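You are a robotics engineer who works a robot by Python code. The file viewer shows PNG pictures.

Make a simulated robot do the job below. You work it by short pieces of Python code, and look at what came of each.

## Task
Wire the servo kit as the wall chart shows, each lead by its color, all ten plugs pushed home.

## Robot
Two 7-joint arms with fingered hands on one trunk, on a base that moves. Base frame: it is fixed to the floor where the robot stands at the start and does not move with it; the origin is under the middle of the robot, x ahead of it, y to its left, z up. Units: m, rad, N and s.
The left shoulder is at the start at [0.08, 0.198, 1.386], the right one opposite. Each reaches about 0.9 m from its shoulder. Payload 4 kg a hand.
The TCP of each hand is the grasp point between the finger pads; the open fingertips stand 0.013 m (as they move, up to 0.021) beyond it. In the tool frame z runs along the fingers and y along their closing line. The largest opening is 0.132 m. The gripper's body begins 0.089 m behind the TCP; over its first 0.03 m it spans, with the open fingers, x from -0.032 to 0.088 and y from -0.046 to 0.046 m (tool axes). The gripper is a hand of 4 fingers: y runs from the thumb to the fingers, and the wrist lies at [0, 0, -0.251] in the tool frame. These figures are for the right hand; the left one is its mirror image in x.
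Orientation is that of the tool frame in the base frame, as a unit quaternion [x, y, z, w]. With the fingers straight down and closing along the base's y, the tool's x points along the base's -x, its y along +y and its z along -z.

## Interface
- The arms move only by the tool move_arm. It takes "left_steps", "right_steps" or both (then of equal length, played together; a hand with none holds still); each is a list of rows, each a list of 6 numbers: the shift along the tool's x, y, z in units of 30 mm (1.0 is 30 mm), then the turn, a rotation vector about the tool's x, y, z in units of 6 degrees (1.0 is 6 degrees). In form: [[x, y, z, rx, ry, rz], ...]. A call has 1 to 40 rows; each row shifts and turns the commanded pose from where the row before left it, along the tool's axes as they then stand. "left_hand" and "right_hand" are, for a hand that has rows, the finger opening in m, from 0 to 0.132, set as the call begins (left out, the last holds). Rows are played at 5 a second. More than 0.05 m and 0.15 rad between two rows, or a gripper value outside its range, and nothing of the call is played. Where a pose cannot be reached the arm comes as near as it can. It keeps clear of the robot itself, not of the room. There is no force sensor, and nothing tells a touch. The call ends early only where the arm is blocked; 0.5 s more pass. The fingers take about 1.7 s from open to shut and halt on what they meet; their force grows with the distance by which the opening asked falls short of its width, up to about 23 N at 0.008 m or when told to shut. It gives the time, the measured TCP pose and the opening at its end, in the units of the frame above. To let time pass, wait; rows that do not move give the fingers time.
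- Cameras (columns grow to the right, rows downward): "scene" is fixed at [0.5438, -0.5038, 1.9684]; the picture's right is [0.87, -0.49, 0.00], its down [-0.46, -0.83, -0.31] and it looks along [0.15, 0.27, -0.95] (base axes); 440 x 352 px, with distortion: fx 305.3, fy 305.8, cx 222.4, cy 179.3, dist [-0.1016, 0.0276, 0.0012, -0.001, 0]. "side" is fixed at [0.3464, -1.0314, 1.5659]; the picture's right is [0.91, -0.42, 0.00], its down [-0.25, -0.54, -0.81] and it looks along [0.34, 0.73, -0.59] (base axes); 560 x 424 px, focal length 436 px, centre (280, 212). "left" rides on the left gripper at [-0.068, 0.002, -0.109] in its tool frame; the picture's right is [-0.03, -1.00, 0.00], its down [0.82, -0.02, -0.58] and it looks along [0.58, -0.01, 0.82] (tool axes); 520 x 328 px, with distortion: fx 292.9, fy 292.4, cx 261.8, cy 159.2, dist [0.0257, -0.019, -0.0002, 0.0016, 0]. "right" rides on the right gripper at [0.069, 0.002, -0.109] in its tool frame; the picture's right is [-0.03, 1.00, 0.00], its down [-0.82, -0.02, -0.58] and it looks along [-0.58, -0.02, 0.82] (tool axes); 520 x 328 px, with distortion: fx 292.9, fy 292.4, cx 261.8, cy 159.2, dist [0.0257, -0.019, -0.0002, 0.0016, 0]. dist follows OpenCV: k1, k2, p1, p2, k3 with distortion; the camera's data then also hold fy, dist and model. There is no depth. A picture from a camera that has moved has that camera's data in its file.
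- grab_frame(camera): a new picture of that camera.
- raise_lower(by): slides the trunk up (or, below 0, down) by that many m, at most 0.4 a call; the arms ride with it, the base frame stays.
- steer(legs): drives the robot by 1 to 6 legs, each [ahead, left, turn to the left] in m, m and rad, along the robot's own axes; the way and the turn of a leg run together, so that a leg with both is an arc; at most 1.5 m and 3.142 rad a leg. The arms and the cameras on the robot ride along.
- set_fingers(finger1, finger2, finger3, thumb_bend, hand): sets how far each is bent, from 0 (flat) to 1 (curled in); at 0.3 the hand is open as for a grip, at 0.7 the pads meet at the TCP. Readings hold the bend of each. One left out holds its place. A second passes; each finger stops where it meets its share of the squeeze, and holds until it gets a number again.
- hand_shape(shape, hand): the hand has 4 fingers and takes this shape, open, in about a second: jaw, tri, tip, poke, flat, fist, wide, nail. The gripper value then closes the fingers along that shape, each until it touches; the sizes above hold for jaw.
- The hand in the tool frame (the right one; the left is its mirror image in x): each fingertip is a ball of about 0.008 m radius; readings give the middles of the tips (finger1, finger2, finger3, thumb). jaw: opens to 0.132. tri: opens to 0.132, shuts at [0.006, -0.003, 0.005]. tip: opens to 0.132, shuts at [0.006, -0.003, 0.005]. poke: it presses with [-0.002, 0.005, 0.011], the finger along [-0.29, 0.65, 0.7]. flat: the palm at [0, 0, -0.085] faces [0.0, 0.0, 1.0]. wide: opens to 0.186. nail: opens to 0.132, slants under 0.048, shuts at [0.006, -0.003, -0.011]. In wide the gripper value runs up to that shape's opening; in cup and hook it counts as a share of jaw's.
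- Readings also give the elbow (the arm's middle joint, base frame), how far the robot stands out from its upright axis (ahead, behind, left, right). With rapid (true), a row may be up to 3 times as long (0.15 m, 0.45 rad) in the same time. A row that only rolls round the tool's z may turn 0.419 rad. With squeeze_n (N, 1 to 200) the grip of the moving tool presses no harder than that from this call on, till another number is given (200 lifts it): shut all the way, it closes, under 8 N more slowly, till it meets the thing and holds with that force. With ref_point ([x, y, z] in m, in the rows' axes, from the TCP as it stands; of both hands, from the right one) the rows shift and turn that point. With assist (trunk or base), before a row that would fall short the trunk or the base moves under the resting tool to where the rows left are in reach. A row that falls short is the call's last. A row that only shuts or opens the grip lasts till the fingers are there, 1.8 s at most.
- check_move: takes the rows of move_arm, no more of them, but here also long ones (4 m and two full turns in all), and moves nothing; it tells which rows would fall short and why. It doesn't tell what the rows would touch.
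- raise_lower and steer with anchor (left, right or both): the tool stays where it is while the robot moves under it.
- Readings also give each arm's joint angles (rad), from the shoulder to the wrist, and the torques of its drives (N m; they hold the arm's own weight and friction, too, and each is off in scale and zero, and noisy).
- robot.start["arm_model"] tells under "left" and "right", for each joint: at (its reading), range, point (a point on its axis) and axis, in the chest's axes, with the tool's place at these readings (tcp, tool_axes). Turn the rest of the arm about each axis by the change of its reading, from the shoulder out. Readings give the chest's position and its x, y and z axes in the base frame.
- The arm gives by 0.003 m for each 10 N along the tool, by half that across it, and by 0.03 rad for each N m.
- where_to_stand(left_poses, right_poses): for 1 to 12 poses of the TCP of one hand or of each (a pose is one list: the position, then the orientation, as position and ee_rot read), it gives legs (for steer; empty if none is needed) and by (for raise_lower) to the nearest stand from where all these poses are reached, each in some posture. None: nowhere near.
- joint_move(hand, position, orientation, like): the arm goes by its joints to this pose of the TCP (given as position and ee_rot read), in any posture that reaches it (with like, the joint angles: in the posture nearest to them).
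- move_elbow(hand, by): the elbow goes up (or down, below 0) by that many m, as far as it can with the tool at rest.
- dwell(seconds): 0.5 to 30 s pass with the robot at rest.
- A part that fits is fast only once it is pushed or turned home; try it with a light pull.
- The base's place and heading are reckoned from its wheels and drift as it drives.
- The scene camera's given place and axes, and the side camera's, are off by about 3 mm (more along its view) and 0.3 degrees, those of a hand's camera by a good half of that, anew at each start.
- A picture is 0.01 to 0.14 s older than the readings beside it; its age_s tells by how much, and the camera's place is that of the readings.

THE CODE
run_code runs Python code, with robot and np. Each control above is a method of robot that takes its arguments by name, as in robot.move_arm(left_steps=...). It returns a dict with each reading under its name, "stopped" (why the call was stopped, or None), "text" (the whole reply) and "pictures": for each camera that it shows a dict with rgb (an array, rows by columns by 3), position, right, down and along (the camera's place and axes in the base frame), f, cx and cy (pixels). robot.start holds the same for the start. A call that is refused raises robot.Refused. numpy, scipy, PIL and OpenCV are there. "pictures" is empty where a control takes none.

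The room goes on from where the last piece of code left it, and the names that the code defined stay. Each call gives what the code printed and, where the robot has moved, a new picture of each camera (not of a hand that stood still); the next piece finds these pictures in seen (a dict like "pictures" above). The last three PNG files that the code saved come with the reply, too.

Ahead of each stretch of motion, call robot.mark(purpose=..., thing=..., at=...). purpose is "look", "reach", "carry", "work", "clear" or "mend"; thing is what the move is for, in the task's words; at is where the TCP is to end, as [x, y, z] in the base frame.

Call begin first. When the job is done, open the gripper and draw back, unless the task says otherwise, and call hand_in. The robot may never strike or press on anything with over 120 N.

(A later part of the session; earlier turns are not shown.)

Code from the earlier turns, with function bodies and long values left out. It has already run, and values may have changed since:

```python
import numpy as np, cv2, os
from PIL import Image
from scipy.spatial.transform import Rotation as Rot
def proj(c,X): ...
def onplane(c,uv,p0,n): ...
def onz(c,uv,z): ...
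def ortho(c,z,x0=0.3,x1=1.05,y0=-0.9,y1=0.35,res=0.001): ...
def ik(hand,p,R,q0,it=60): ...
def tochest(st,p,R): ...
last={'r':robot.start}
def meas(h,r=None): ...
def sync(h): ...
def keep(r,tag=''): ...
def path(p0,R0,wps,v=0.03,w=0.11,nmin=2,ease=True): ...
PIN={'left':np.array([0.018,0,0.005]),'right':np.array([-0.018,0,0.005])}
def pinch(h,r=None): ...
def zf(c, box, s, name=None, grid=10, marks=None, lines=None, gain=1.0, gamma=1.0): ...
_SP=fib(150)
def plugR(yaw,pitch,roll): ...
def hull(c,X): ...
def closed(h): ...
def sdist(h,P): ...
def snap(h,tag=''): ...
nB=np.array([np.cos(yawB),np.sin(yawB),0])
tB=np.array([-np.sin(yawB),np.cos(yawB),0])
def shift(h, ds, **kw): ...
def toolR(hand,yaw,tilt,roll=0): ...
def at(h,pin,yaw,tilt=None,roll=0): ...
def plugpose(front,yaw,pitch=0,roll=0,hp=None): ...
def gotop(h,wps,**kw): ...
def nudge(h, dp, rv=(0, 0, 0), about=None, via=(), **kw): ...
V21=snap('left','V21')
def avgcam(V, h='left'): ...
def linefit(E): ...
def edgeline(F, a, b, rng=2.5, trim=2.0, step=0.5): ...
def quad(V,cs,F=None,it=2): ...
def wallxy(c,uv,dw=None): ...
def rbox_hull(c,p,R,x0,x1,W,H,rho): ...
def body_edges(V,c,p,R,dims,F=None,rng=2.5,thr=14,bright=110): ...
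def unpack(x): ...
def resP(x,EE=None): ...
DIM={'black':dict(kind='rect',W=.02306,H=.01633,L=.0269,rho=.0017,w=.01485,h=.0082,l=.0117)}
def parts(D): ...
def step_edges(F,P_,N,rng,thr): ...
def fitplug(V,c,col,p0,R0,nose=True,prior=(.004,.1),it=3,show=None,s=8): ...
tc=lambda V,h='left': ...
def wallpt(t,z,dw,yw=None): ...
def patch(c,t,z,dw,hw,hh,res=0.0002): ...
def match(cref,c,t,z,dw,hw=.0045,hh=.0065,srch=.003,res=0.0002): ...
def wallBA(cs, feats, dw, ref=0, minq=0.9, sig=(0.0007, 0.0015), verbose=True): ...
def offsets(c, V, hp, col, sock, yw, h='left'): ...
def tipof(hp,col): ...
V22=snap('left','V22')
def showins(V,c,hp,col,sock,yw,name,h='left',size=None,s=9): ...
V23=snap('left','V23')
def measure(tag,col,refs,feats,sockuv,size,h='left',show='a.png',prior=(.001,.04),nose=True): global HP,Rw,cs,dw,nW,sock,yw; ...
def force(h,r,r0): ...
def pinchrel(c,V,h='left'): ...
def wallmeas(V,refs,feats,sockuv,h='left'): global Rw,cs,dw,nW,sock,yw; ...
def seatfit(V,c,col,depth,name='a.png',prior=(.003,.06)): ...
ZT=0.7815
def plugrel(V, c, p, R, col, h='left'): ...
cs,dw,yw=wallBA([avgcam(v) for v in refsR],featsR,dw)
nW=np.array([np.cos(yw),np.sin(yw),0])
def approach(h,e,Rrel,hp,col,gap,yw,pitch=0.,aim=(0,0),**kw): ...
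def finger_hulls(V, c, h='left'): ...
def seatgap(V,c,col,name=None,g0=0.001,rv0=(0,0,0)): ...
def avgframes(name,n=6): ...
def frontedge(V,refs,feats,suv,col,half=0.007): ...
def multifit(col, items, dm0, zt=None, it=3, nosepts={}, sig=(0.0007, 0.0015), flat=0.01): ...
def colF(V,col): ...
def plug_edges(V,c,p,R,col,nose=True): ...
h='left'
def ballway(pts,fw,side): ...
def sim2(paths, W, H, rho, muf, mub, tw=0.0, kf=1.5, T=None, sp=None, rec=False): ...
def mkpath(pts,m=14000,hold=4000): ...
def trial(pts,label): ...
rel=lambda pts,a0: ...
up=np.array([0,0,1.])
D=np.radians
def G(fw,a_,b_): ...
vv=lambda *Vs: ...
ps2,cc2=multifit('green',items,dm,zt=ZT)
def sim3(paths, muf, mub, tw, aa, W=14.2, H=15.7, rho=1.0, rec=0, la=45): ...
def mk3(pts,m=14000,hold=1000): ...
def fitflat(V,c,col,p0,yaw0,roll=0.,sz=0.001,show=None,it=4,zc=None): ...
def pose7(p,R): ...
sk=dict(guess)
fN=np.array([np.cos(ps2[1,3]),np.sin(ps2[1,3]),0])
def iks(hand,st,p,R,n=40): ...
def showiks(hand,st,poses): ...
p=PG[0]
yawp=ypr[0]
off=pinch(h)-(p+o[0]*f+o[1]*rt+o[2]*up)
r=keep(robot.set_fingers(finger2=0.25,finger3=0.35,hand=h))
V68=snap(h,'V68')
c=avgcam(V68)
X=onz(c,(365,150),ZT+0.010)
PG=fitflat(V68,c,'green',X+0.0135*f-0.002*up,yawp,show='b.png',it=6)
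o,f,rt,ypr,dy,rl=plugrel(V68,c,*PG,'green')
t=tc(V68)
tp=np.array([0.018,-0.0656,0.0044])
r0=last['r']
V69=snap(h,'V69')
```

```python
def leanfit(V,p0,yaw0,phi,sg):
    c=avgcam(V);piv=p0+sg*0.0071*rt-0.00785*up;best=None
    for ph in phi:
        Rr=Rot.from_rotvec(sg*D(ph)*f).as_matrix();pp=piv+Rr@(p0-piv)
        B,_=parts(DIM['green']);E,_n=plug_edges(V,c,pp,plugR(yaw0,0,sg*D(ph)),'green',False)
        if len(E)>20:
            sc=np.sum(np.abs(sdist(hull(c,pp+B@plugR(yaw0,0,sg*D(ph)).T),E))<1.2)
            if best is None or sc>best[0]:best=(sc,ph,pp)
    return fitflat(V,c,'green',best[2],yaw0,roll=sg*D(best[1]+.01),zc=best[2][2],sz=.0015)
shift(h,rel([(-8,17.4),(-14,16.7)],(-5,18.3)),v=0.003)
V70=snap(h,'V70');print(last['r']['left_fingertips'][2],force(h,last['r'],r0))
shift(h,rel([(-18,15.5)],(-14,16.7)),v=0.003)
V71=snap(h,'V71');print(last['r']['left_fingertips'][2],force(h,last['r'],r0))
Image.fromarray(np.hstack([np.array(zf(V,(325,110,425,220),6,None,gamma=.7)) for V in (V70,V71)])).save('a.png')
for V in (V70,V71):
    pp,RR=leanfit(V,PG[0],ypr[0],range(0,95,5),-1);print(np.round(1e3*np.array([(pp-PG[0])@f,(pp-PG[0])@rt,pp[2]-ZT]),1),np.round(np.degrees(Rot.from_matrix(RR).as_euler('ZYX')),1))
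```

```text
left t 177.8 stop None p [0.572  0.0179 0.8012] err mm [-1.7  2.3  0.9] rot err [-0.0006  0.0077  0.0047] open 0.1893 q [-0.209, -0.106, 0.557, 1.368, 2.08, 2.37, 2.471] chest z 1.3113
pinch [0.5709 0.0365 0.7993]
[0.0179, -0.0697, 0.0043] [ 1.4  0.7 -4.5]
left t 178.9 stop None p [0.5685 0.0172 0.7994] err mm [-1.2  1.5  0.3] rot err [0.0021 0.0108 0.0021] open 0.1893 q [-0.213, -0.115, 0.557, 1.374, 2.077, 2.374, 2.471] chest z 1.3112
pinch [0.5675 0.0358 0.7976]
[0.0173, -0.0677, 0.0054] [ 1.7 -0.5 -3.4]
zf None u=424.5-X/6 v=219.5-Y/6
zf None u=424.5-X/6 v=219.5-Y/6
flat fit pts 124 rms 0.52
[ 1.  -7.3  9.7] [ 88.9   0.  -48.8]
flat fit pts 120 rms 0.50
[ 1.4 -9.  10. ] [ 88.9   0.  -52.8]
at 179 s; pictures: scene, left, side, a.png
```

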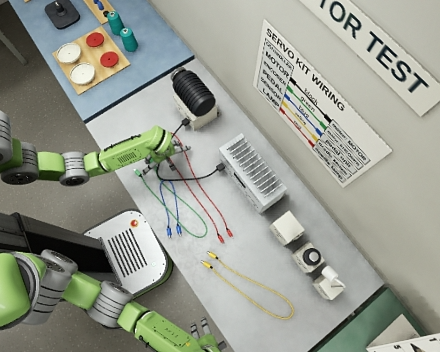

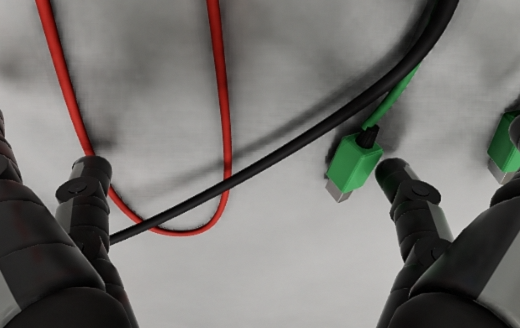

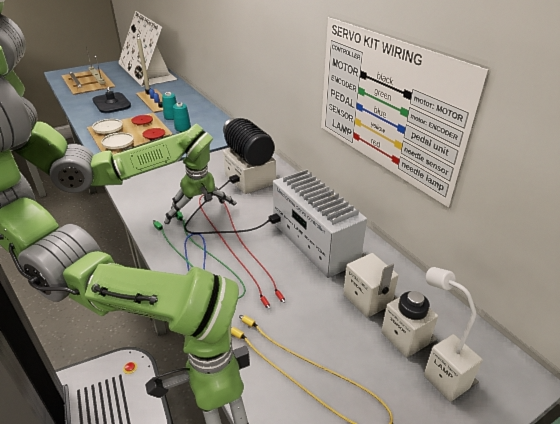

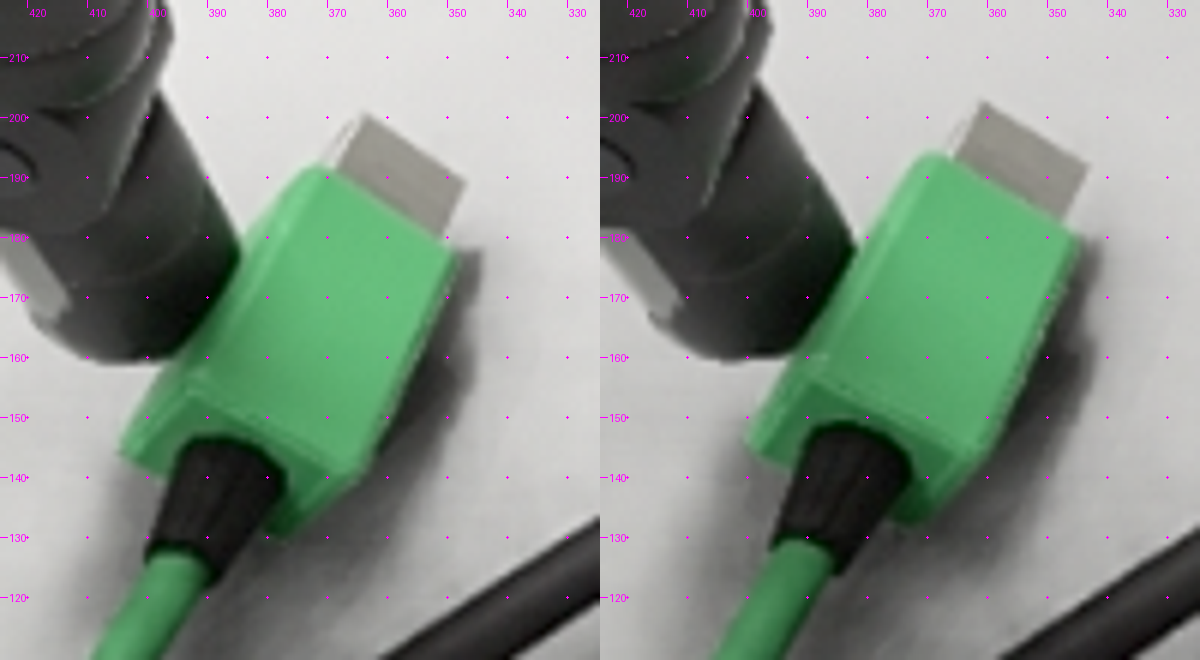

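```python
shift(h,rel([(-20.8,12.8)],(-18,15.5)),v=0.003)
V72=snap(h,'V72');print(last['r']['left_fingertips'][2],force(h,last['r'],r0))
pp,RR=leanfit(V72,PG[0],ypr[0],range(0,95,5),-1);print(np.round(1e3*np.array([(pp-PG[0])@f,(pp-PG[0])@rt,pp[2]-ZT]),1),np.round(np.degrees(Rot.from_matrix(RR).as_euler('ZYX')),1))
Image.fromarray(np.hstack([np.array(zf(V,(315,110,425,220),6,None,gamma=.7)) for V in (V71,V72)])).save('a.png')
```

```text
left t 179.9 stop None p [0.566  0.0181 0.7968] err mm [-0.9  2.3  0.4] rot err [-0.0006  0.0019  0.0056] open 0.1893 q [-0.213, -0.129, 0.545, 1.395, 2.098, 2.346, 2.492] chest z 1.3112
pinch [0.5649 0.0367 0.7949]
[0.0184, -0.0648, 0.0054] [ 0.3  0.  -0.8]
flat fit pts 49 rms 0.97
[19.8 -4.7 -8.6] [82.1  0.  -0.6]
zf None u=424.5-X/6 v=219.5-Y/6
zf None u=424.5-X/6 v=219.5-Y/6
at 180 s; pictures: scene, left, side, a.png
```

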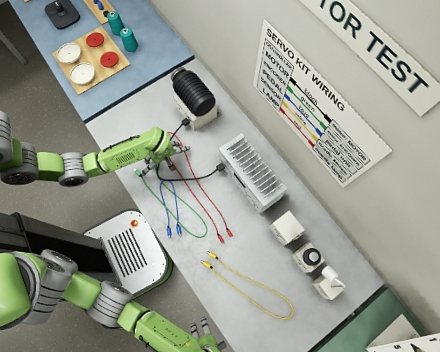

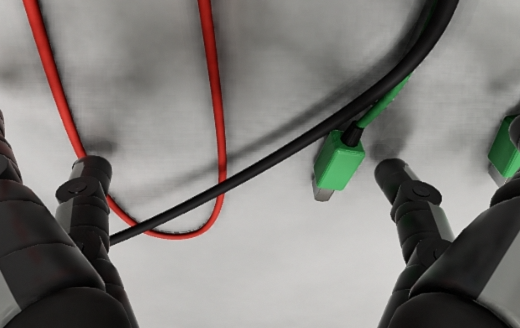

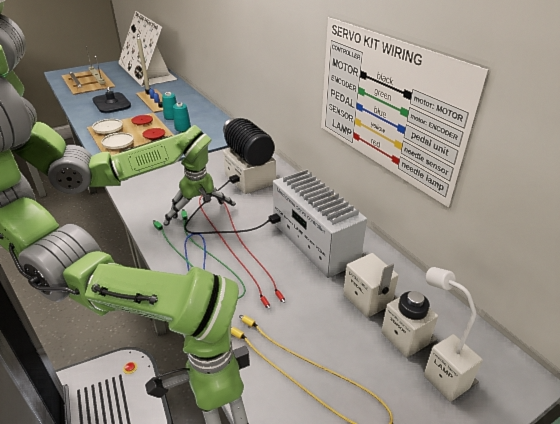

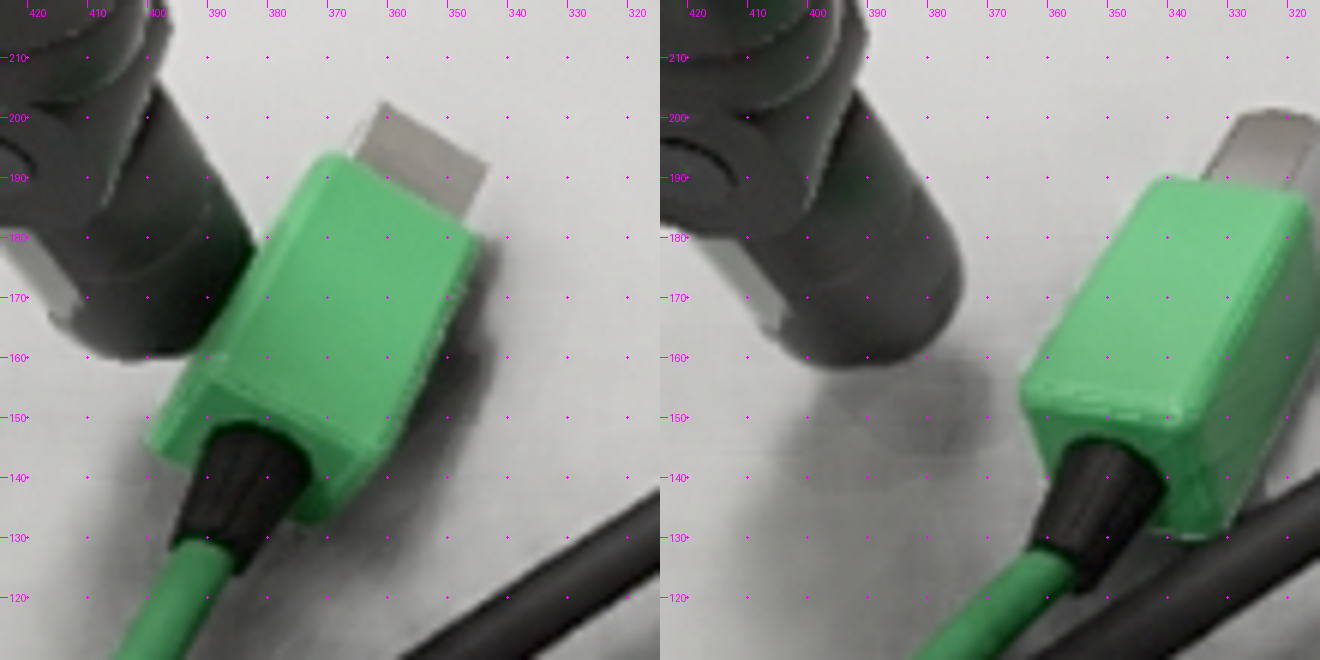

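```python
zf(V71,(335,170,380,210),16,'a.png',gamma=.8,grid=5)
ims=[]
for V in (V21,V23,V22):
    c=avgcam(V);ts=np.arange(-0.205,-0.305,-0.0001);zs=np.arange(0.857,0.812,-0.0001);Z,Tt=np.meshgrid(zs,ts,indexing='ij')
    X=nB*dw+Tt.ravel()[:,None]*tB+Z.ravel()[:,None]*up;uv=proj(c,X).reshape(Z.shape+(2,)).astype(np.float32);ims.append(cv2.remap(V['rgb'],uv[...,0],uv[...,1],cv2.INTER_CUBIC))
Image.fromarray(np.vstack(ims)).save('b.png')
S=avgframes('side');C=avgframes('scene')
Image.fromarray(np.hstack([np.array(ortho(V,ZT+0.01,0.2,0.95,0.1,0.7,0.001)) for V in (C,S)])).save('c.png')
```

```text
zf a.png u=379.5-X/16 v=209.5-Y/16
at 180 s; pictures: a.png, b.png, c.png
```

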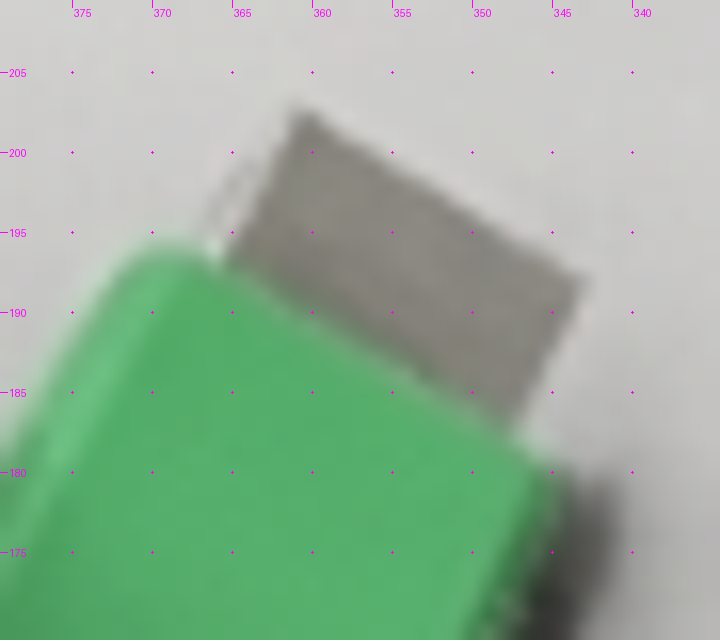

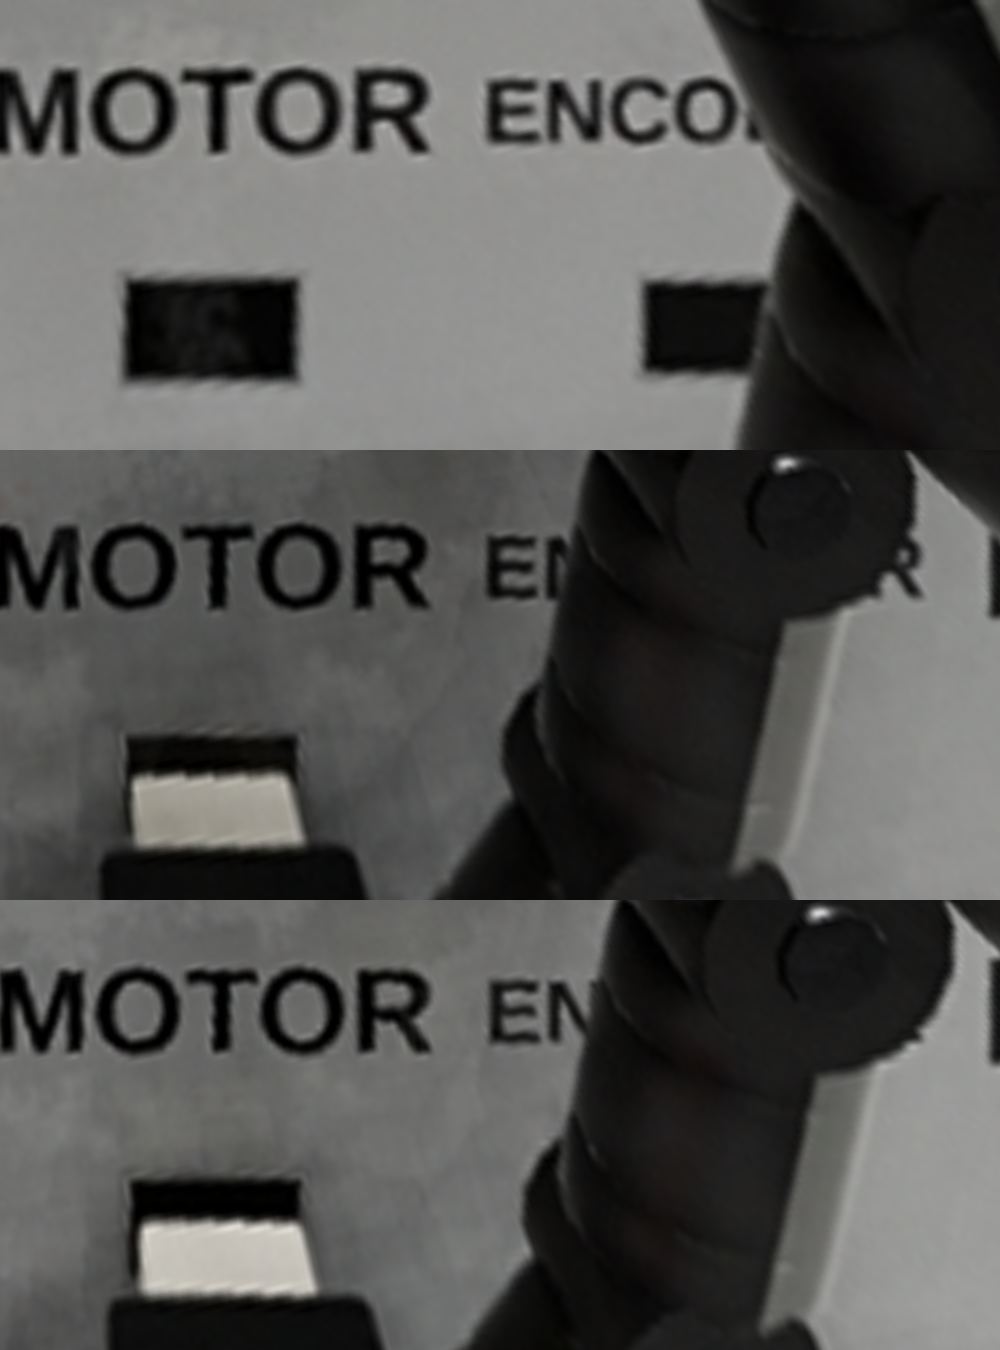

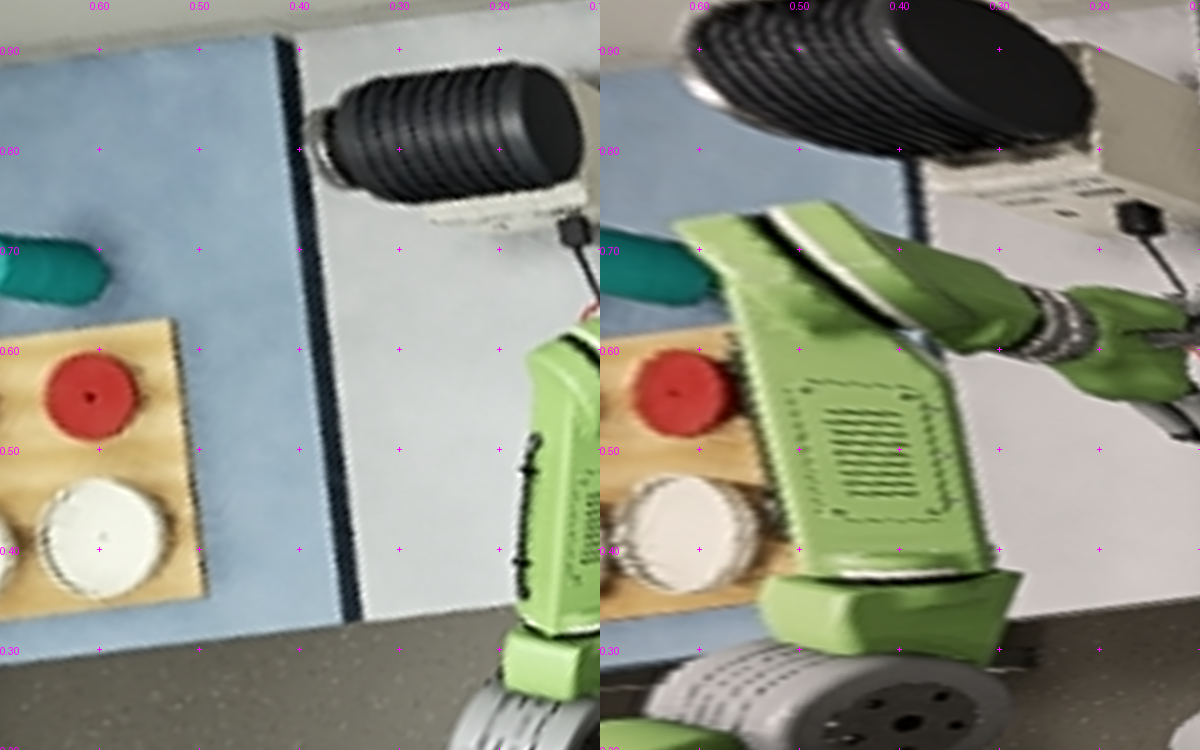

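```python
c=avgcam(V72)
X=onz(c,(338,163),ZT+0.010);PG=fitflat(V72,c,'green',X+0.0135*f-0.002*up,ypr[0]-0.1,show='b.png',it=6);o,f,rt,ypr,dy,rl=plugrel(V72,c,*PG,'green')
def hv(a): return np.array([np.cos(a),np.sin(a),0.])
def hand_on(hh,pf,Rp,back,tilt,flip=False,roll=0.,lift=0.):
    # hand pose on a plug (front centre pf, axes Rp): pinch 'back' behind the front face
    R=Rp@toolR(hh,np.pi if flip else 0.,tilt,-roll if flip else roll);return (pf+Rp@[-back,0,0]+lift*(-R[:,2])-R@PIN[hh],R)
def chain(hand,st,poses,q0,n=6):
    q=np.array(q0,float);out=[];prev=None
    for p_,R_ in poses:
        seq=[(p_,R_)] if prev is None else path(*prev,[(p_,R_)],v=0.04,w=0.25,ease=False)
        for a_,b_ in seq: q,e,m,s,P_=ik(hand,*tochest(st,a_,b_),q,it=25 if prev is not None else 60)
        out.append((q,e,m,s,P_));prev=(p_,R_)
    return out
qL,qR=last['r']['left_joint angles'],last['r']['right_joint angles']
res=[]
for st in [(0.1126,-0.1422,0,1.311),(0.1126,-0.04,0,1.311),(0.1126,0.03,0,1.311),(0.1126,-0.04,0,1.25),(0.1126,-0.04,0,1.38)]:
  for psi,RL,xy in [(80,75,(0.58,0.03)),(60,75,(0.58,0.02)),(60,90,(0.60,0.02)),(80,65,(0.56,0.03)),(45,80,(0.60,0.0))]:
    pf=np.array([*xy,ZT+0.07]);Rp=plugR(D(psi),0,-D(RL))
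    L=chain('left',st,[meas('left'),at('left',[0.55,0.06,0.87],0,D(10)),hand_on('left',PG[0],PG[1],.008,D(18),True),hand_on('left',pf,Rp,.008,D(18),True)],qL)
    Rr=chain('right',st,[meas('right'),hand_on('right',pf,Rp,.019,D(18),False,D(90)),at('right',sk['cENC']-0.02*nW,yw,D(10)),at('right',sk['mL']-0.02*nW,yw,D(10))],qR)
    print(st[1],st[3],psi,RL,'L pick/turn',[(round(u[1],3),round(u[2],2),round(u[3],3)) for u in L[2:]],'R take/cENC/mL',[(round(u[1],3),round(u[2],2),round(u[3],3)) for u in Rr[1:]])
```

```text
np.float64(0.113)), (np.float64(0.0), np.float64(0.38), np.float64(0.107)), (np.float64(0.072), np.float64(0.07), np.float64(0.028))]
-0.1422 1.311 60 75 L pick/turn [(np.float64(0.0), np.float64(0.31), np.float64(0.095)), (np.float64(0.349), np.float64(0.0), np.float64(0.095))] R take/cENC/mL [(np.float64(0.0), np.float64(0.09), np.float64(0.117)), (np.float64(0.0), np.float64(0.38), np.float64(0.107)), (np.float64(0.072), np.float64(0.07), np.float64(0.028))]
-0.1422 1.311 60 90 L pick/turn [(np.float64(0.0), np.float64(0.31), np.float64(0.095)), (np.float64(0.414), np.float64(0.0), np.float64(0.094))] R take/cENC/mL [(np.float64(0.0), np.float64(0.27), np.float64(0.121)), (np.float64(0.0), np.float64(0.38), np.float64(0.107)), (np.float64(0.072), np.float64(0.07), np.float64(0.028))]
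-0.1422 1.311 80 65 L pick/turn [(np.float64(0.0), np.float64(0.31), np.float64(0.095)), (np.float64(0.337), np.float64(0.0), np.float64(0.079))] R take/cENC/mL [(np.float64(0.0), np.float64(0.05), np.float64(0.102)), (np.float64(0.0), np.float64(0.38), np.float64(0.107)), (np.float64(0.072), np.float64(0.07), np.float64(0.028))]
-0.1422 1.311 45 80 L pick/turn [(np.float64(0.0), np.float64(0.31), np.float64(0.095)), (np.float64(0.333), np.float64(0.0), np.float64(0.101))] R take/cENC/mL [(np.float64(0.0), np.float64(0.19), np.float64(0.117)), (np.float64(0.0), np.float64(0.38), np.float64(0.107)), (np.float64(0.072), np.float64(0.07), np.float64(0.028))]
-0.04 1.311 80 75 L pick/turn [(np.float64(0.0), np.float64(0.24), np.float64(0.097)), (np.float64(0.377), np.float64(0.0), np.float64(0.048))] R take/cENC/mL [(np.float64(0.0), np.float64(0.18), np.float64(0.112)), (np.float64(0.0), np.float64(0.38), np.float64(0.116)), (np.float64(0.004), np.float64(0.23), np.float64(0.007))]
-0.04 1.311 60 75 L pick/turn [(np.float64(0.0), np.float64(0.24), np.float64(0.097)), (np.float64(0.401), np.float64(0.0), np.float64(0.089))] R take/cENC/mL [(np.float64(0.0), np.float64(0.15), np.float64(0.104)), (np.float64(0.0), np.float64(0.38), np.float64(0.116)), (np.float64(0.004), np.float64(0.23), np.float64(0.007))]
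-0.04 1.311 60 90 L pick/turn [(np.float64(0.0), np.float64(0.24), np.float64(0.097)), (np.float64(0.481), np.float64(0.0), np.float64(0.088))] R take/cENC/mL [(np.float64(0.0), np.float64(0.28), np.float64(0.107)), (np.float64(0.0), np.float64(0.38), np.float64(0.116)), (np.float64(0.004), np.float64(0.23), np.float64(0.007))]
-0.04 1.311 80 65 L pick/turn [(np.float64(0.0), np.float64(0.24), np.float64(0.097)), (np.float64(0.283), np.float64(0.0), np.float64(0.049))] R take/cENC/mL [(np.float64(0.0), np.float64(0.16), np.float64(0.11)), (np.float64(0.0), np.float64(0.37), np.float64(0.116)), (np.float64(0.004), np.float64(0.23), np.float64(0.007))]
-0.04 1.311 45 80 L pick/turn [(np.float64(0.0), np.float64(0.24), np.float64(0.097)), (np.float64(0.402), np.float64(0.0), np.float64(0.104))] R take/cENC/mL [(np.float64(0.0), np.float64(0.2), np.float64(0.104)), (np.float64(0.0), np.float64(0.38), np.float64(0.116)), (np.float64(0.004), np.float64(0.23), np.float64(0.007))]
0.03 1.311 80 75 L pick/turn [(np.float64(0.0), np.float64(0.18), np.float64(0.105)), (np.float64(0.0), np.float64(0.06), np.float64(0.025))] R take/cENC/mL [(np.float64(0.0), np.float64(0.23), np.float64(0.11)), (np.float64(0.0), np.float64(0.35), np.float64(0.116)), (np.float64(0.0), np.float64(0.36), np.float64(0.071))]
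0.03 1.311 60 75 L pick/turn [(np.float64(0.0), np.float64(0.18), np.float64(0.105)), (np.float64(0.4), np.float64(0.0), np.float64(0.077))] R take/cENC/mL [(np.float64(0.0), np.float64(0.18), np.float64(0.1)), (np.float64(0.0), np.float64(0.35), np.float64(0.116)), (np.float64(0.0), np.float64(0.36), np.float64(0.071))]
0.03 1.311 60 90 L pick/turn [(np.float64(0.0), np.float64(0.18), np.float64(0.105)), (np.float64(0.516), np.float64(0.0), np.float64(0.08))] R take/cENC/mL [(np.float64(0.0), np.float64(0.27), np.float64(0.101)), (np.float64(0.0), np.float64(0.36), np.float64(0.116)), (np.float64(0.0), np.float64(0.36), np.float64(0.071))]
0.03 1.311 80 65 L pick/turn [(np.float64(0.0), np.float64(0.18), np.float64(0.105)), (np.float64(0.121), np.float64(0.0), np.float64(0.032))] R take/cENC/mL [(np.float64(0.0), np.float64(0.24), np.float64(0.106)), (np.float64(0.0), np.float64(0.35), np.float64(0.117)), (np.float64(0.0), np.float64(0.36), np.float64(0.071))]
0.03 1.311 45 80 L pick/turn [(np.float64(0.0), np.float64(0.18), np.float64(0.105)), (np.float64(0.434), np.float64(0.0), np.float64(0.105))] R take/cENC/mL [(np.float64(0.0), np.float64(0.21), np.float64(0.099)), (np.float64(0.0), np.float64(0.36), np.float64(0.116)), (np.float64(0.0), np.float64(0.36), np.float64(0.071))]
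-0.04 1.25 80 75 L pick/turn [(np.float64(0.0), np.float64(0.31), np.float64(0.094)), (np.float64(0.325), np.float64(0.0), np.float64(0.047))] R take/cENC/mL [(np.float64(0.0), np.float64(0.25), np.float64(0.105)), (np.float64(0.0), np.float64(0.45), np.float64(0.121)), (np.float64(0.0), np.float64(0.37), np.float64(0.044))]
-0.04 1.25 60 75 L pick/turn [(np.float64(0.0), np.float64(0.31), np.float64(0.094)), (np.float64(0.386), np.float64(0.0), np.float64(0.085))] R take/cENC/mL [(np.float64(0.0), np.float64(0.22), np.float64(0.1)), (np.float64(0.0), np.float64(0.45), np.float64(0.122)), (np.float64(0.0), np.float64(0.37), np.float64(0.044))]
-0.04 1.25 60 90 L pick/turn [(np.float64(0.0), np.float64(0.31), np.float64(0.094)), (np.float64(0.481), np.float64(0.0), np.float64(0.08))] R take/cENC/mL [(np.float64(0.0), np.float64(0.35), np.float64(0.105)), (np.float64(0.0), np.float64(0.46), np.float64(0.122)), (np.float64(0.0), np.float64(0.37), np.float64(0.044))]
-0.04 1.25 80 65 L pick/turn [(np.float64(0.0), np.float64(0.31), np.float64(0.094)), (np.float64(0.24), np.float64(0.0), np.float64(0.052))] R take/cENC/mL [(np.float64(0.0), np.float64(0.24), np.float64(0.1)), (np.float64(0.0), np.float64(0.44), np.float64(0.121)), (np.float64(0.0), np.float64(0.37), np.float64(0.044))]
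-0.04 1.25 45 80 L pick/turn [(np.float64(0.0), np.float64(0.31), np.float64(0.094)), (np.float64(0.398), np.float64(0.0), np.float64(0.096))] R take/cENC/mL [(np.float64(0.0), np.float64(0.28), np.float64(0.1)), (np.float64(0.0), np.float64(0.46), np.float64(0.122)), (np.float64(0.0), np.float64(0.37), np.float64(0.044))]
-0.04 1.38 80 75 L pick/turn [(np.float64(0.0), np.float64(0.07), np.float64(0.119)), (np.float64(0.432), np.float64(0.0), np.float64(0.053))] R take/cENC/mL [(np.float64(0.0), np.float64(0.08), np.float64(0.116)), (np.float64(0.0), np.float64(0.23), np.float64(0.1)), (np.float64(0.032), np.float64(0.19), np.float64(0.016))]
-0.04 1.38 60 75 L pick/turn [(np.float64(0.0), np.float64(0.07), np.float64(0.119)), (np.float64(0.417), np.float64(0.0), np.float64(0.096))] R take/cENC/mL [(np.float64(0.0), np.float64(0.02), np.float64(0.121)), (np.float64(0.0), np.float64(0.23), np.float64(0.1)), (np.float64(0.032), np.float64(0.19), np.float64(0.016))]
-0.04 1.38 60 90 L pick/turn [(np.float64(0.0), np.float64(0.07), np.float64(0.119)), (np.float64(0.481), np.float64(0.0), np.float64(0.098))] R take/cENC/mL [(np.float64(0.0), np.float64(0.14), np.float64(0.123)), (np.float64(0.0), np.float64(0.23), np.float64(0.1)), (np.float64(0.032), np.float64(0.19), np.float64(0.016))]
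-0.04 1.38 80 65 L pick/turn [(np.float64(0.0), np.float64(0.07), np.float64(0.119)), (np.float64(0.337), np.float64(0.0), np.float64(0.048))] R take/cENC/mL [(np.float64(0.0), np.float64(0.07), np.float64(0.102)), (np.float64(0.0), np.float64(0.23), np.float64(0.1)), (np.float64(0.032), np.float64(0.19), np.float64(0.016))]
-0.04 1.38 45 80 L pick/turn [(np.float64(0.0), np.float64(0.07), np.float64(0.119)), (np.float64(0.408), np.float64(0.0), np.float64(0.114))] R take/cENC/mL [(np.float64(0.0), np.float64(0.06), np.float64(0.121)), (np.float64(0.0), np.float64(0.23), np.float64(0.1)), (np.float64(0.032), np.float64(0.19), np.float64(0.016))]
at 180 s; pictures: b.png
```

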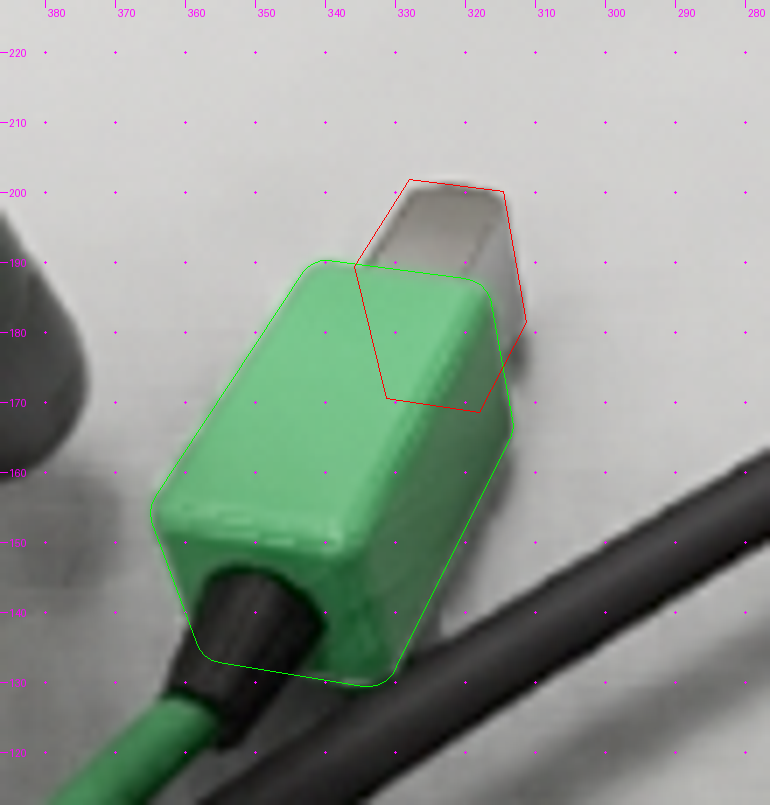

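```python
np.set_printoptions(legacy='1.25')
def fmt(u): return '(%.3f %.2f %.3f)'%u[1:4]
qLm=np.array([0.,-0.3,0.8,1.3,0.9,-2.4,-1.0])
out=[]
for st in [(0.09,0.03,0,1.28),(0.09,0.03,0,1.34)]:
  for psi,RL,xy in [(0,45,(0.55,0.02)),(20,50,(0.55,0.02)),(45,55,(0.56,0.02)),(80,65,(0.56,0.03)),(80,80,(0.56,0.03)),(100,65,(0.54,0.04)),(100,80,(0.54,0.04)),(60,75,(0.58,0.02))]:
    pf=np.array([*xy,ZT+0.07]);Rp=plugR(D(psi),0,-D(RL))
    pk=hand_on('left',PG[0],PG[1],.008,D(15),True);tn=hand_on('left',pf,Rp,.008,D(15),True)
    L=chain('left',st,[meas('left'),at('left',[0.55,0.06,0.87],0,D(10)),pk,tn],qL)
    L2=chain('left',st,[pk,tn],qLm)
    Rr=chain('right',st,[meas('right'),hand_on('right',pf,Rp,.019,D(18),False,D(90)),at('right',sk['cENC']-0.02*nW,yw,D(10)),at('right',sk['mL']-0.02*nW,yw,D(10))],qR)
    print(st[3],psi,RL,'L+',*map(fmt,L[2:]),'L-',*map(fmt,L2),'R',*map(fmt,Rr[1:]))
print(np.round(L2[0][0],2),np.round(L2[1][0],2))
```

```text
1.28 0 45 L+ (0.000 0.28 0.106) (0.041 0.00 0.084) L- (0.000 0.72 0.119) (0.125 0.00 0.077) R (0.158 0.00 0.097) (0.000 0.39 0.109) (0.000 0.37 0.064)
1.28 20 50 L+ (0.000 0.28 0.106) (0.158 0.00 0.103) L- (0.000 0.72 0.119) (0.148 0.00 0.107) R (0.090 0.00 0.092) (0.000 0.39 0.109) (0.000 0.37 0.064)
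1.28 45 55 L+ (0.000 0.28 0.106) (0.231 0.00 0.105) L- (0.000 0.72 0.119) (0.158 0.00 0.110) R (0.000 0.01 0.089) (0.000 0.38 0.110) (0.000 0.37 0.064)
1.28 80 65 L+ (0.000 0.28 0.106) (0.058 0.00 0.041) L- (0.000 0.72 0.119) (0.000 0.07 0.041) R (0.000 0.28 0.102) (0.000 0.37 0.110) (0.000 0.37 0.064)
1.28 80 80 L+ (0.000 0.28 0.106) (0.000 0.47 0.016) L- (0.000 0.72 0.119) (0.000 0.50 0.009) R (0.000 0.27 0.105) (0.000 0.37 0.110) (0.000 0.37 0.064)
1.28 100 65 L+ (0.000 0.28 0.106) (0.000 0.57 0.074) L- (0.000 0.72 0.119) (0.000 0.58 0.073) R (0.000 0.23 0.090) (0.000 0.36 0.110) (0.000 0.37 0.064)
1.28 100 80 L+ (0.000 0.28 0.106) (0.000 0.53 0.083) L- (0.000 0.72 0.119) (0.000 0.53 0.080) R (0.000 0.33 0.106) (0.000 0.37 0.110) (0.000 0.37 0.064)
1.28 60 75 L+ (0.000 0.28 0.106) (0.364 0.00 0.074) L- (0.000 0.72 0.119) (0.327 0.00 0.073) R (0.000 0.20 0.102) (0.000 0.38 0.110) (0.000 0.37 0.064)
1.34 0 45 L+ (0.000 0.17 0.117) (0.087 0.00 0.105) L- (0.000 0.72 0.124) (0.225 0.00 0.094) R (0.192 0.00 0.104) (0.000 0.26 0.098) (0.000 0.24 0.034)
1.34 20 50 L+ (0.000 0.17 0.117) (0.186 0.00 0.116) L- (0.000 0.72 0.124) (0.223 0.00 0.122) R (0.129 0.00 0.105) (0.000 0.26 0.098) (0.000 0.24 0.034)
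1.34 45 55 L+ (0.000 0.17 0.117) (0.261 0.00 0.112) L- (0.000 0.72 0.124) (0.223 0.00 0.114) R (0.024 0.00 0.098) (0.000 0.26 0.098) (0.000 0.24 0.034)
1.34 80 65 L+ (0.000 0.17 0.117) (0.079 0.00 0.027) L- (0.000 0.72 0.124) (0.006 0.00 0.027) R (0.000 0.20 0.102) (0.000 0.26 0.098) (0.000 0.24 0.034)
1.34 80 80 L+ (0.000 0.17 0.117) (0.078 0.00 0.009) L- (0.000 0.72 0.124) (0.045 0.00 0.009) R (0.000 0.20 0.110) (0.000 0.26 0.098) (0.000 0.24 0.034)
1.34 100 65 L+ (0.000 0.17 0.117) (0.000 0.54 0.071) L- (0.000 0.72 0.124) (0.000 0.54 0.070) R (0.000 0.34 0.084) (0.000 0.26 0.098) (0.000 0.24 0.034)
1.34 100 80 L+ (0.000 0.17 0.117) (0.000 0.51 0.079) L- (0.000 0.72 0.124) (0.000 0.51 0.080) R (0.000 0.25 0.117) (0.000 0.26 0.098) (0.000 0.24 0.034)
1.34 60 75 L+ (0.000 0.17 0.117) (0.401 0.00 0.075) L- (0.000 0.72 0.124) (0.418 0.00 0.068) R (0.000 0.14 0.107) (0.000 0.26 0.098) (0.000 0.24 0.034)
[-0.29 -0.09  0.43  1.37  0.93 -2.02 -2.28] [-0.1  -0.15 -0.18  1.73  1.58 -0.79 -3.  ]
at 180 s; pictures: none, as the robot has not moved
```

```python
print(PG[0],np.degrees(ypr))
yawp=ypr[0];pin0=PG[0]-0.008*f
hov=at('left',pin0+[-0.005,0.01,0.065],yawp-np.pi,D(15))
way=[at('left',[0.555,0.035,0.835],D(80),D(10)),at('left',[0.54,0.04,0.865],D(20),D(8)),at('left',[0.525,0.045,0.865],D(-45),D(10)),hov]
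gotop('left',way,check=True,w=0.14)
st=(0.09,0.03,0,1.29);pf=np.array([0.54,0.04,ZT+0.06]);Rp=plugR(D(100),0,-D(72))
L=chain('left',st,[meas('left')]+way+[hand_on('left',PG[0],PG[1],.008,D(15),True),hand_on('left',pf,Rp,.008,D(15),True)],qL)
for u in L[-3:]: print(np.round(u[0],2),fmt(u),np.round(u[4][[1,3,4,5,6]]+[st[0],st[1],st[3]],2).tolist())
Rr=chain('right',st,[meas('right'),hand_on('right',pf,Rp,.019,D(18),False,D(90))],qR);u=Rr[-1];print(np.round(u[0],2),fmt(u),np.round(u[4][[1,3,4,5,6]]+[st[0],st[1],st[3]],2).tolist())
```

```text
[0.529  0.0441 0.7897] [82.4907  0.     -0.871 ]
26 rows every row is in reach
left fingertips at the last pose, as now bent (base frame): [[0.426, 0.099, 0.863], [0.443, 0.057, 0.856], [0.587, 0.036, 0.853], [0.628, 0.071, 0.863]]
[-0.27 -0.35  1.06  1.2   2.51  2.38 -0.68] (0.000 0.35 0.101) [[0.17, 0.23, 1.29], [0.25, 0.21, 1.03], [0.35, 0.18, 1.03], [0.53, 0.13, 1.1], [0.53, 0.11, 1.03]]
[-0.29 -0.17  0.62  1.37  2.62  2.2  -0.56] (0.000 0.24 0.112) [[0.17, 0.23, 1.29], [0.24, 0.21, 0.99], [0.34, 0.18, 0.98], [0.54, 0.12, 1.03], [0.53, 0.1, 0.96]]
[-0.87 -0.46  0.09  1.88  1.7   0.92  1.18] (0.000 0.55 0.076) [[0.17, 0.23, 1.29], [0.1, 0.31, 0.97], [0.17, 0.23, 0.93], [0.3, 0.07, 0.92], [0.37, 0.07, 0.9]]
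[-0.22  0.02  1.09  0.54  2.51  2.49 -0.8 ] (0.000 0.35 0.102) [[0.17, -0.17, 1.29], [0.33, -0.13, 1.08], [0.43, -0.11, 1.05], [0.63, -0.06, 1.07], [0.61, -0.04, 1.0]]
at 180 s; pictures: scene, side
```

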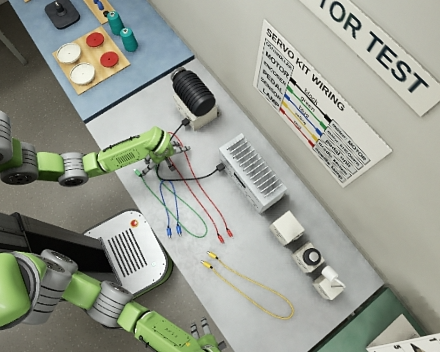

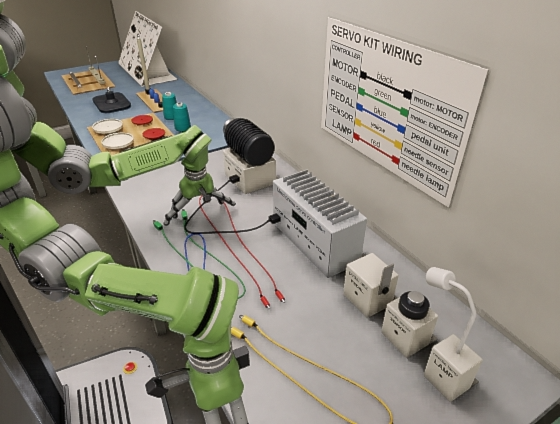

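```python
robot.mark(purpose='reach',thing='green plug',at=list(np.round(hov[0],3)))
gotop('left',way,w=0.14)
keep(robot.set_fingers(finger2=0.62,finger3=0.62,hand='left'))
keep(robot.hand_shape(shape='wide',hand='right'))
keep(robot.set_fingers(finger2=0.60,finger3=0.60,hand='right'))
r=keep(robot.steer(legs=[[-0.02,0.175,0.0]],anchor='left'));print(r['text'])
sync('left');sync('right')
V73=snap('left','V73');zf(V73,(0,0,520,328),2,'a.png',grid=50)
```

```text
left t 185.6 stop None p [0.5246 0.0642 0.8545] err mm [-1.7  1.9  0.1] rot err [ 0.0022 -0.0015  0.0043] open 0.1893 q [0.208, -0.557, 1.232, 1.148, 2.461, 2.442, -1.211] chest z 1.3078
clock: 193.9
left_position: [0.5238, 0.0631, 0.8536]
left_ee_rot: [-0.653, 0.746, -0.085, -0.097]
left_opening: 0.1893
left_shape: fingers
left_bend: [0.0, 0.62, 0.62, 0.0]
left_fingertips: [[-0.018, 0.1027, -0.0141], [0.0179, 0.0208, 0.0063], [0.0183, -0.0207, 0.0046], [-0.0183, -0.1009, -0.015]]
left_joint angles: [-0.278, -0.367, 1.035, 1.192, 2.578, 2.279, -0.614]
left_joint torques: [0.25, 8.97, 11.44, 6.97, 0.16, 0.16, 0.03]
left_elbow: [0.2407, 0.2107, 1.0481]
right_position: [0.3919, -0.4939, 0.9116]
right_ee_rot: [0.0, 1.0, 0.001, -0.001]
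right_opening: 0.1887
right_shape: fingers
right_bend: [0.01, 0.6, 0.6, 0.0]
right_fingertips: [[0.0179, 0.103, -0.0141], [-0.0183, 0.0251, 0.0061], [-0.0183, -0.0253, 0.0056], [0.0184, -0.1013, -0.0147]]
right_joint angles: [0.977, -0.37, 1.337, 0.969, 2.145, 2.515, -0.403]
right_joint torques: [-0.25, 10.09, 13.08, 6.21, 0.07, -0.06, 0.01]
right_elbow: [0.2249, -0.2447, 1.0885]
trunk travel left (down, up): [-0.72, 0.12]
robot x, y, heading: [0.0942, 0.0348, -0.004]
stands out: [0.547, 0.275, 0.281, 0.638]
chest position: [0.0912, 0.0318, 1.311]
chest axes: [[1.0, 0.0005, -0.0009], [-0.0005, 1.0, 0.0008], [0.0009, -0.0008, 1.0]]
zf a.png u=519.5-X/2 v=327.5-Y/2
at 194 s; pictures: scene, right, left, side, a.png
```

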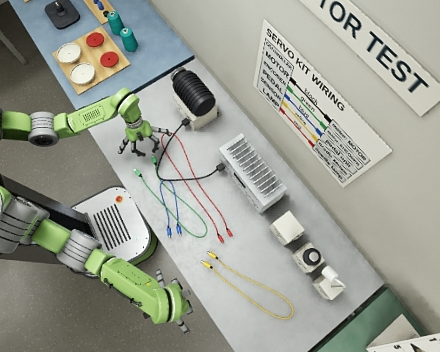

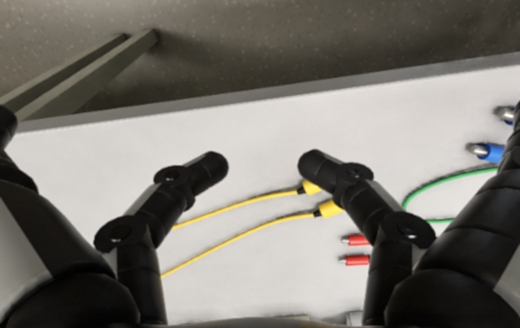

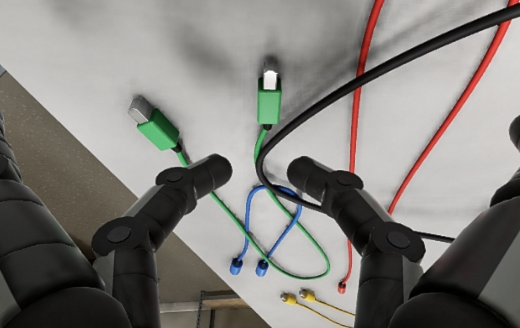

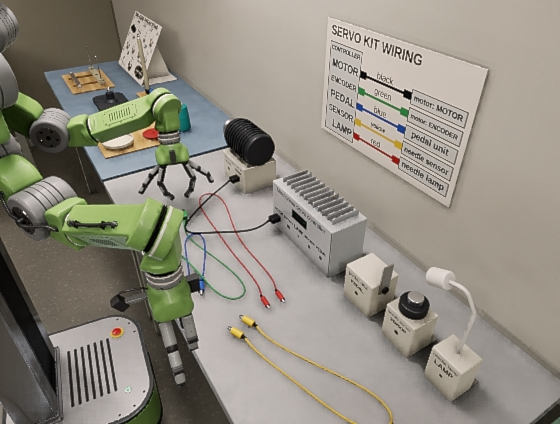

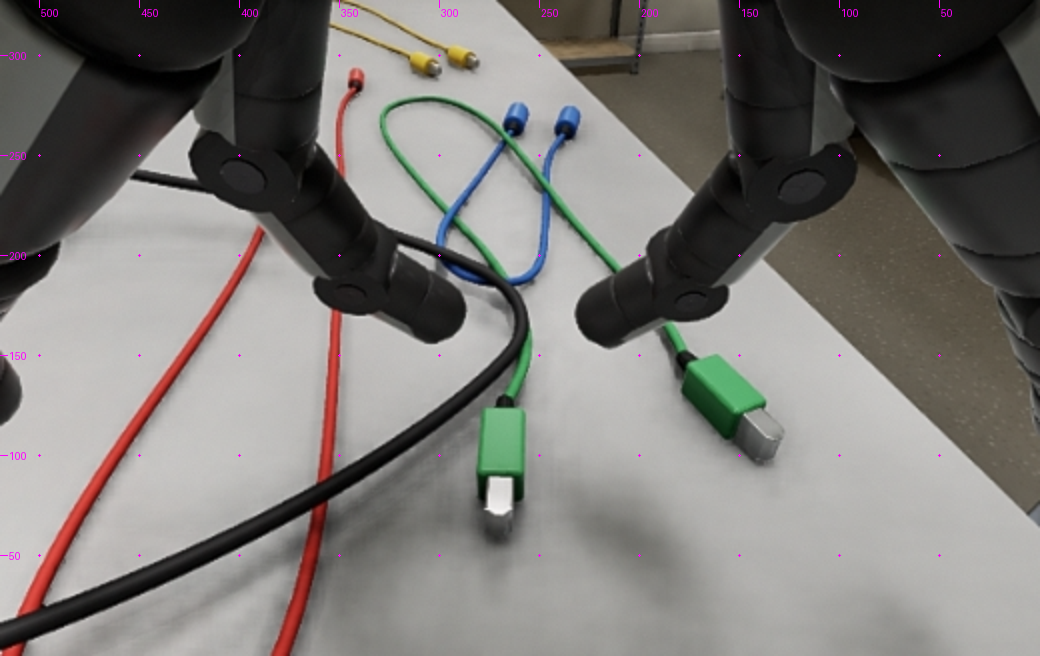

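```python
_pe=plug_edges
OCC=[]
def plug_edges(V,c,p,R,col,nose=True):
    Eb,En=_pe(V,c,p,R,col,nose)
    if (np.array(c['position'])-p)@R[:,0]>0 and len(Eb):
        hn=hull(c,p+parts(DIM[col])[1]@R.T);Eb=Eb[sdist(hn,Eb)>2.0]
    for ho in OCC:
        if len(Eb): Eb=Eb[sdist(ho,Eb)>2.0]
        if len(En): En=En[sdist(ho,En)>2.0]
    return Eb,En
c=avgcam(V73)
X=onz(c,(268.5,102),ZT+0.010);PF=fitflat(V73,c,'green',X+0.0135*f-0.002*up,yawp,show='b.png',it=6)
print(PF[0],np.degrees(Rot.from_matrix(PF[1]).as_euler('ZYX')),'old',PG[0],np.degrees(yawp))
X=onz(c,(158,129),ZT+0.010);PN=fitflat(V73,c,'green',X+0.0135*fN-0.002*up,ps2[1,3],show='c.png',it=6)
print(PN[0],np.degrees(Rot.from_matrix(PN[1]).as_euler('ZYX')),'old',ps2[1,:3],np.degrees(ps2[1,3]))
```

```text
flat fit pts 87 rms 0.22
zf b.png u=322.5-X/7 v=152.5-Y/7
[0.5278 0.0513 0.7913] [81.692  -0.      1.0068] old [0.529  0.0441 0.7897] 82.49067922882381
flat fit pts 86 rms 0.15
zf c.png u=207.5-X/7 v=183.5-Y/7
[0.4422 0.0328 0.7908] [107.7503   0.      -0.0872] old [0.441  0.0265 0.7894] 107.43037096692588
at 194 s; pictures: b.png, c.png
```

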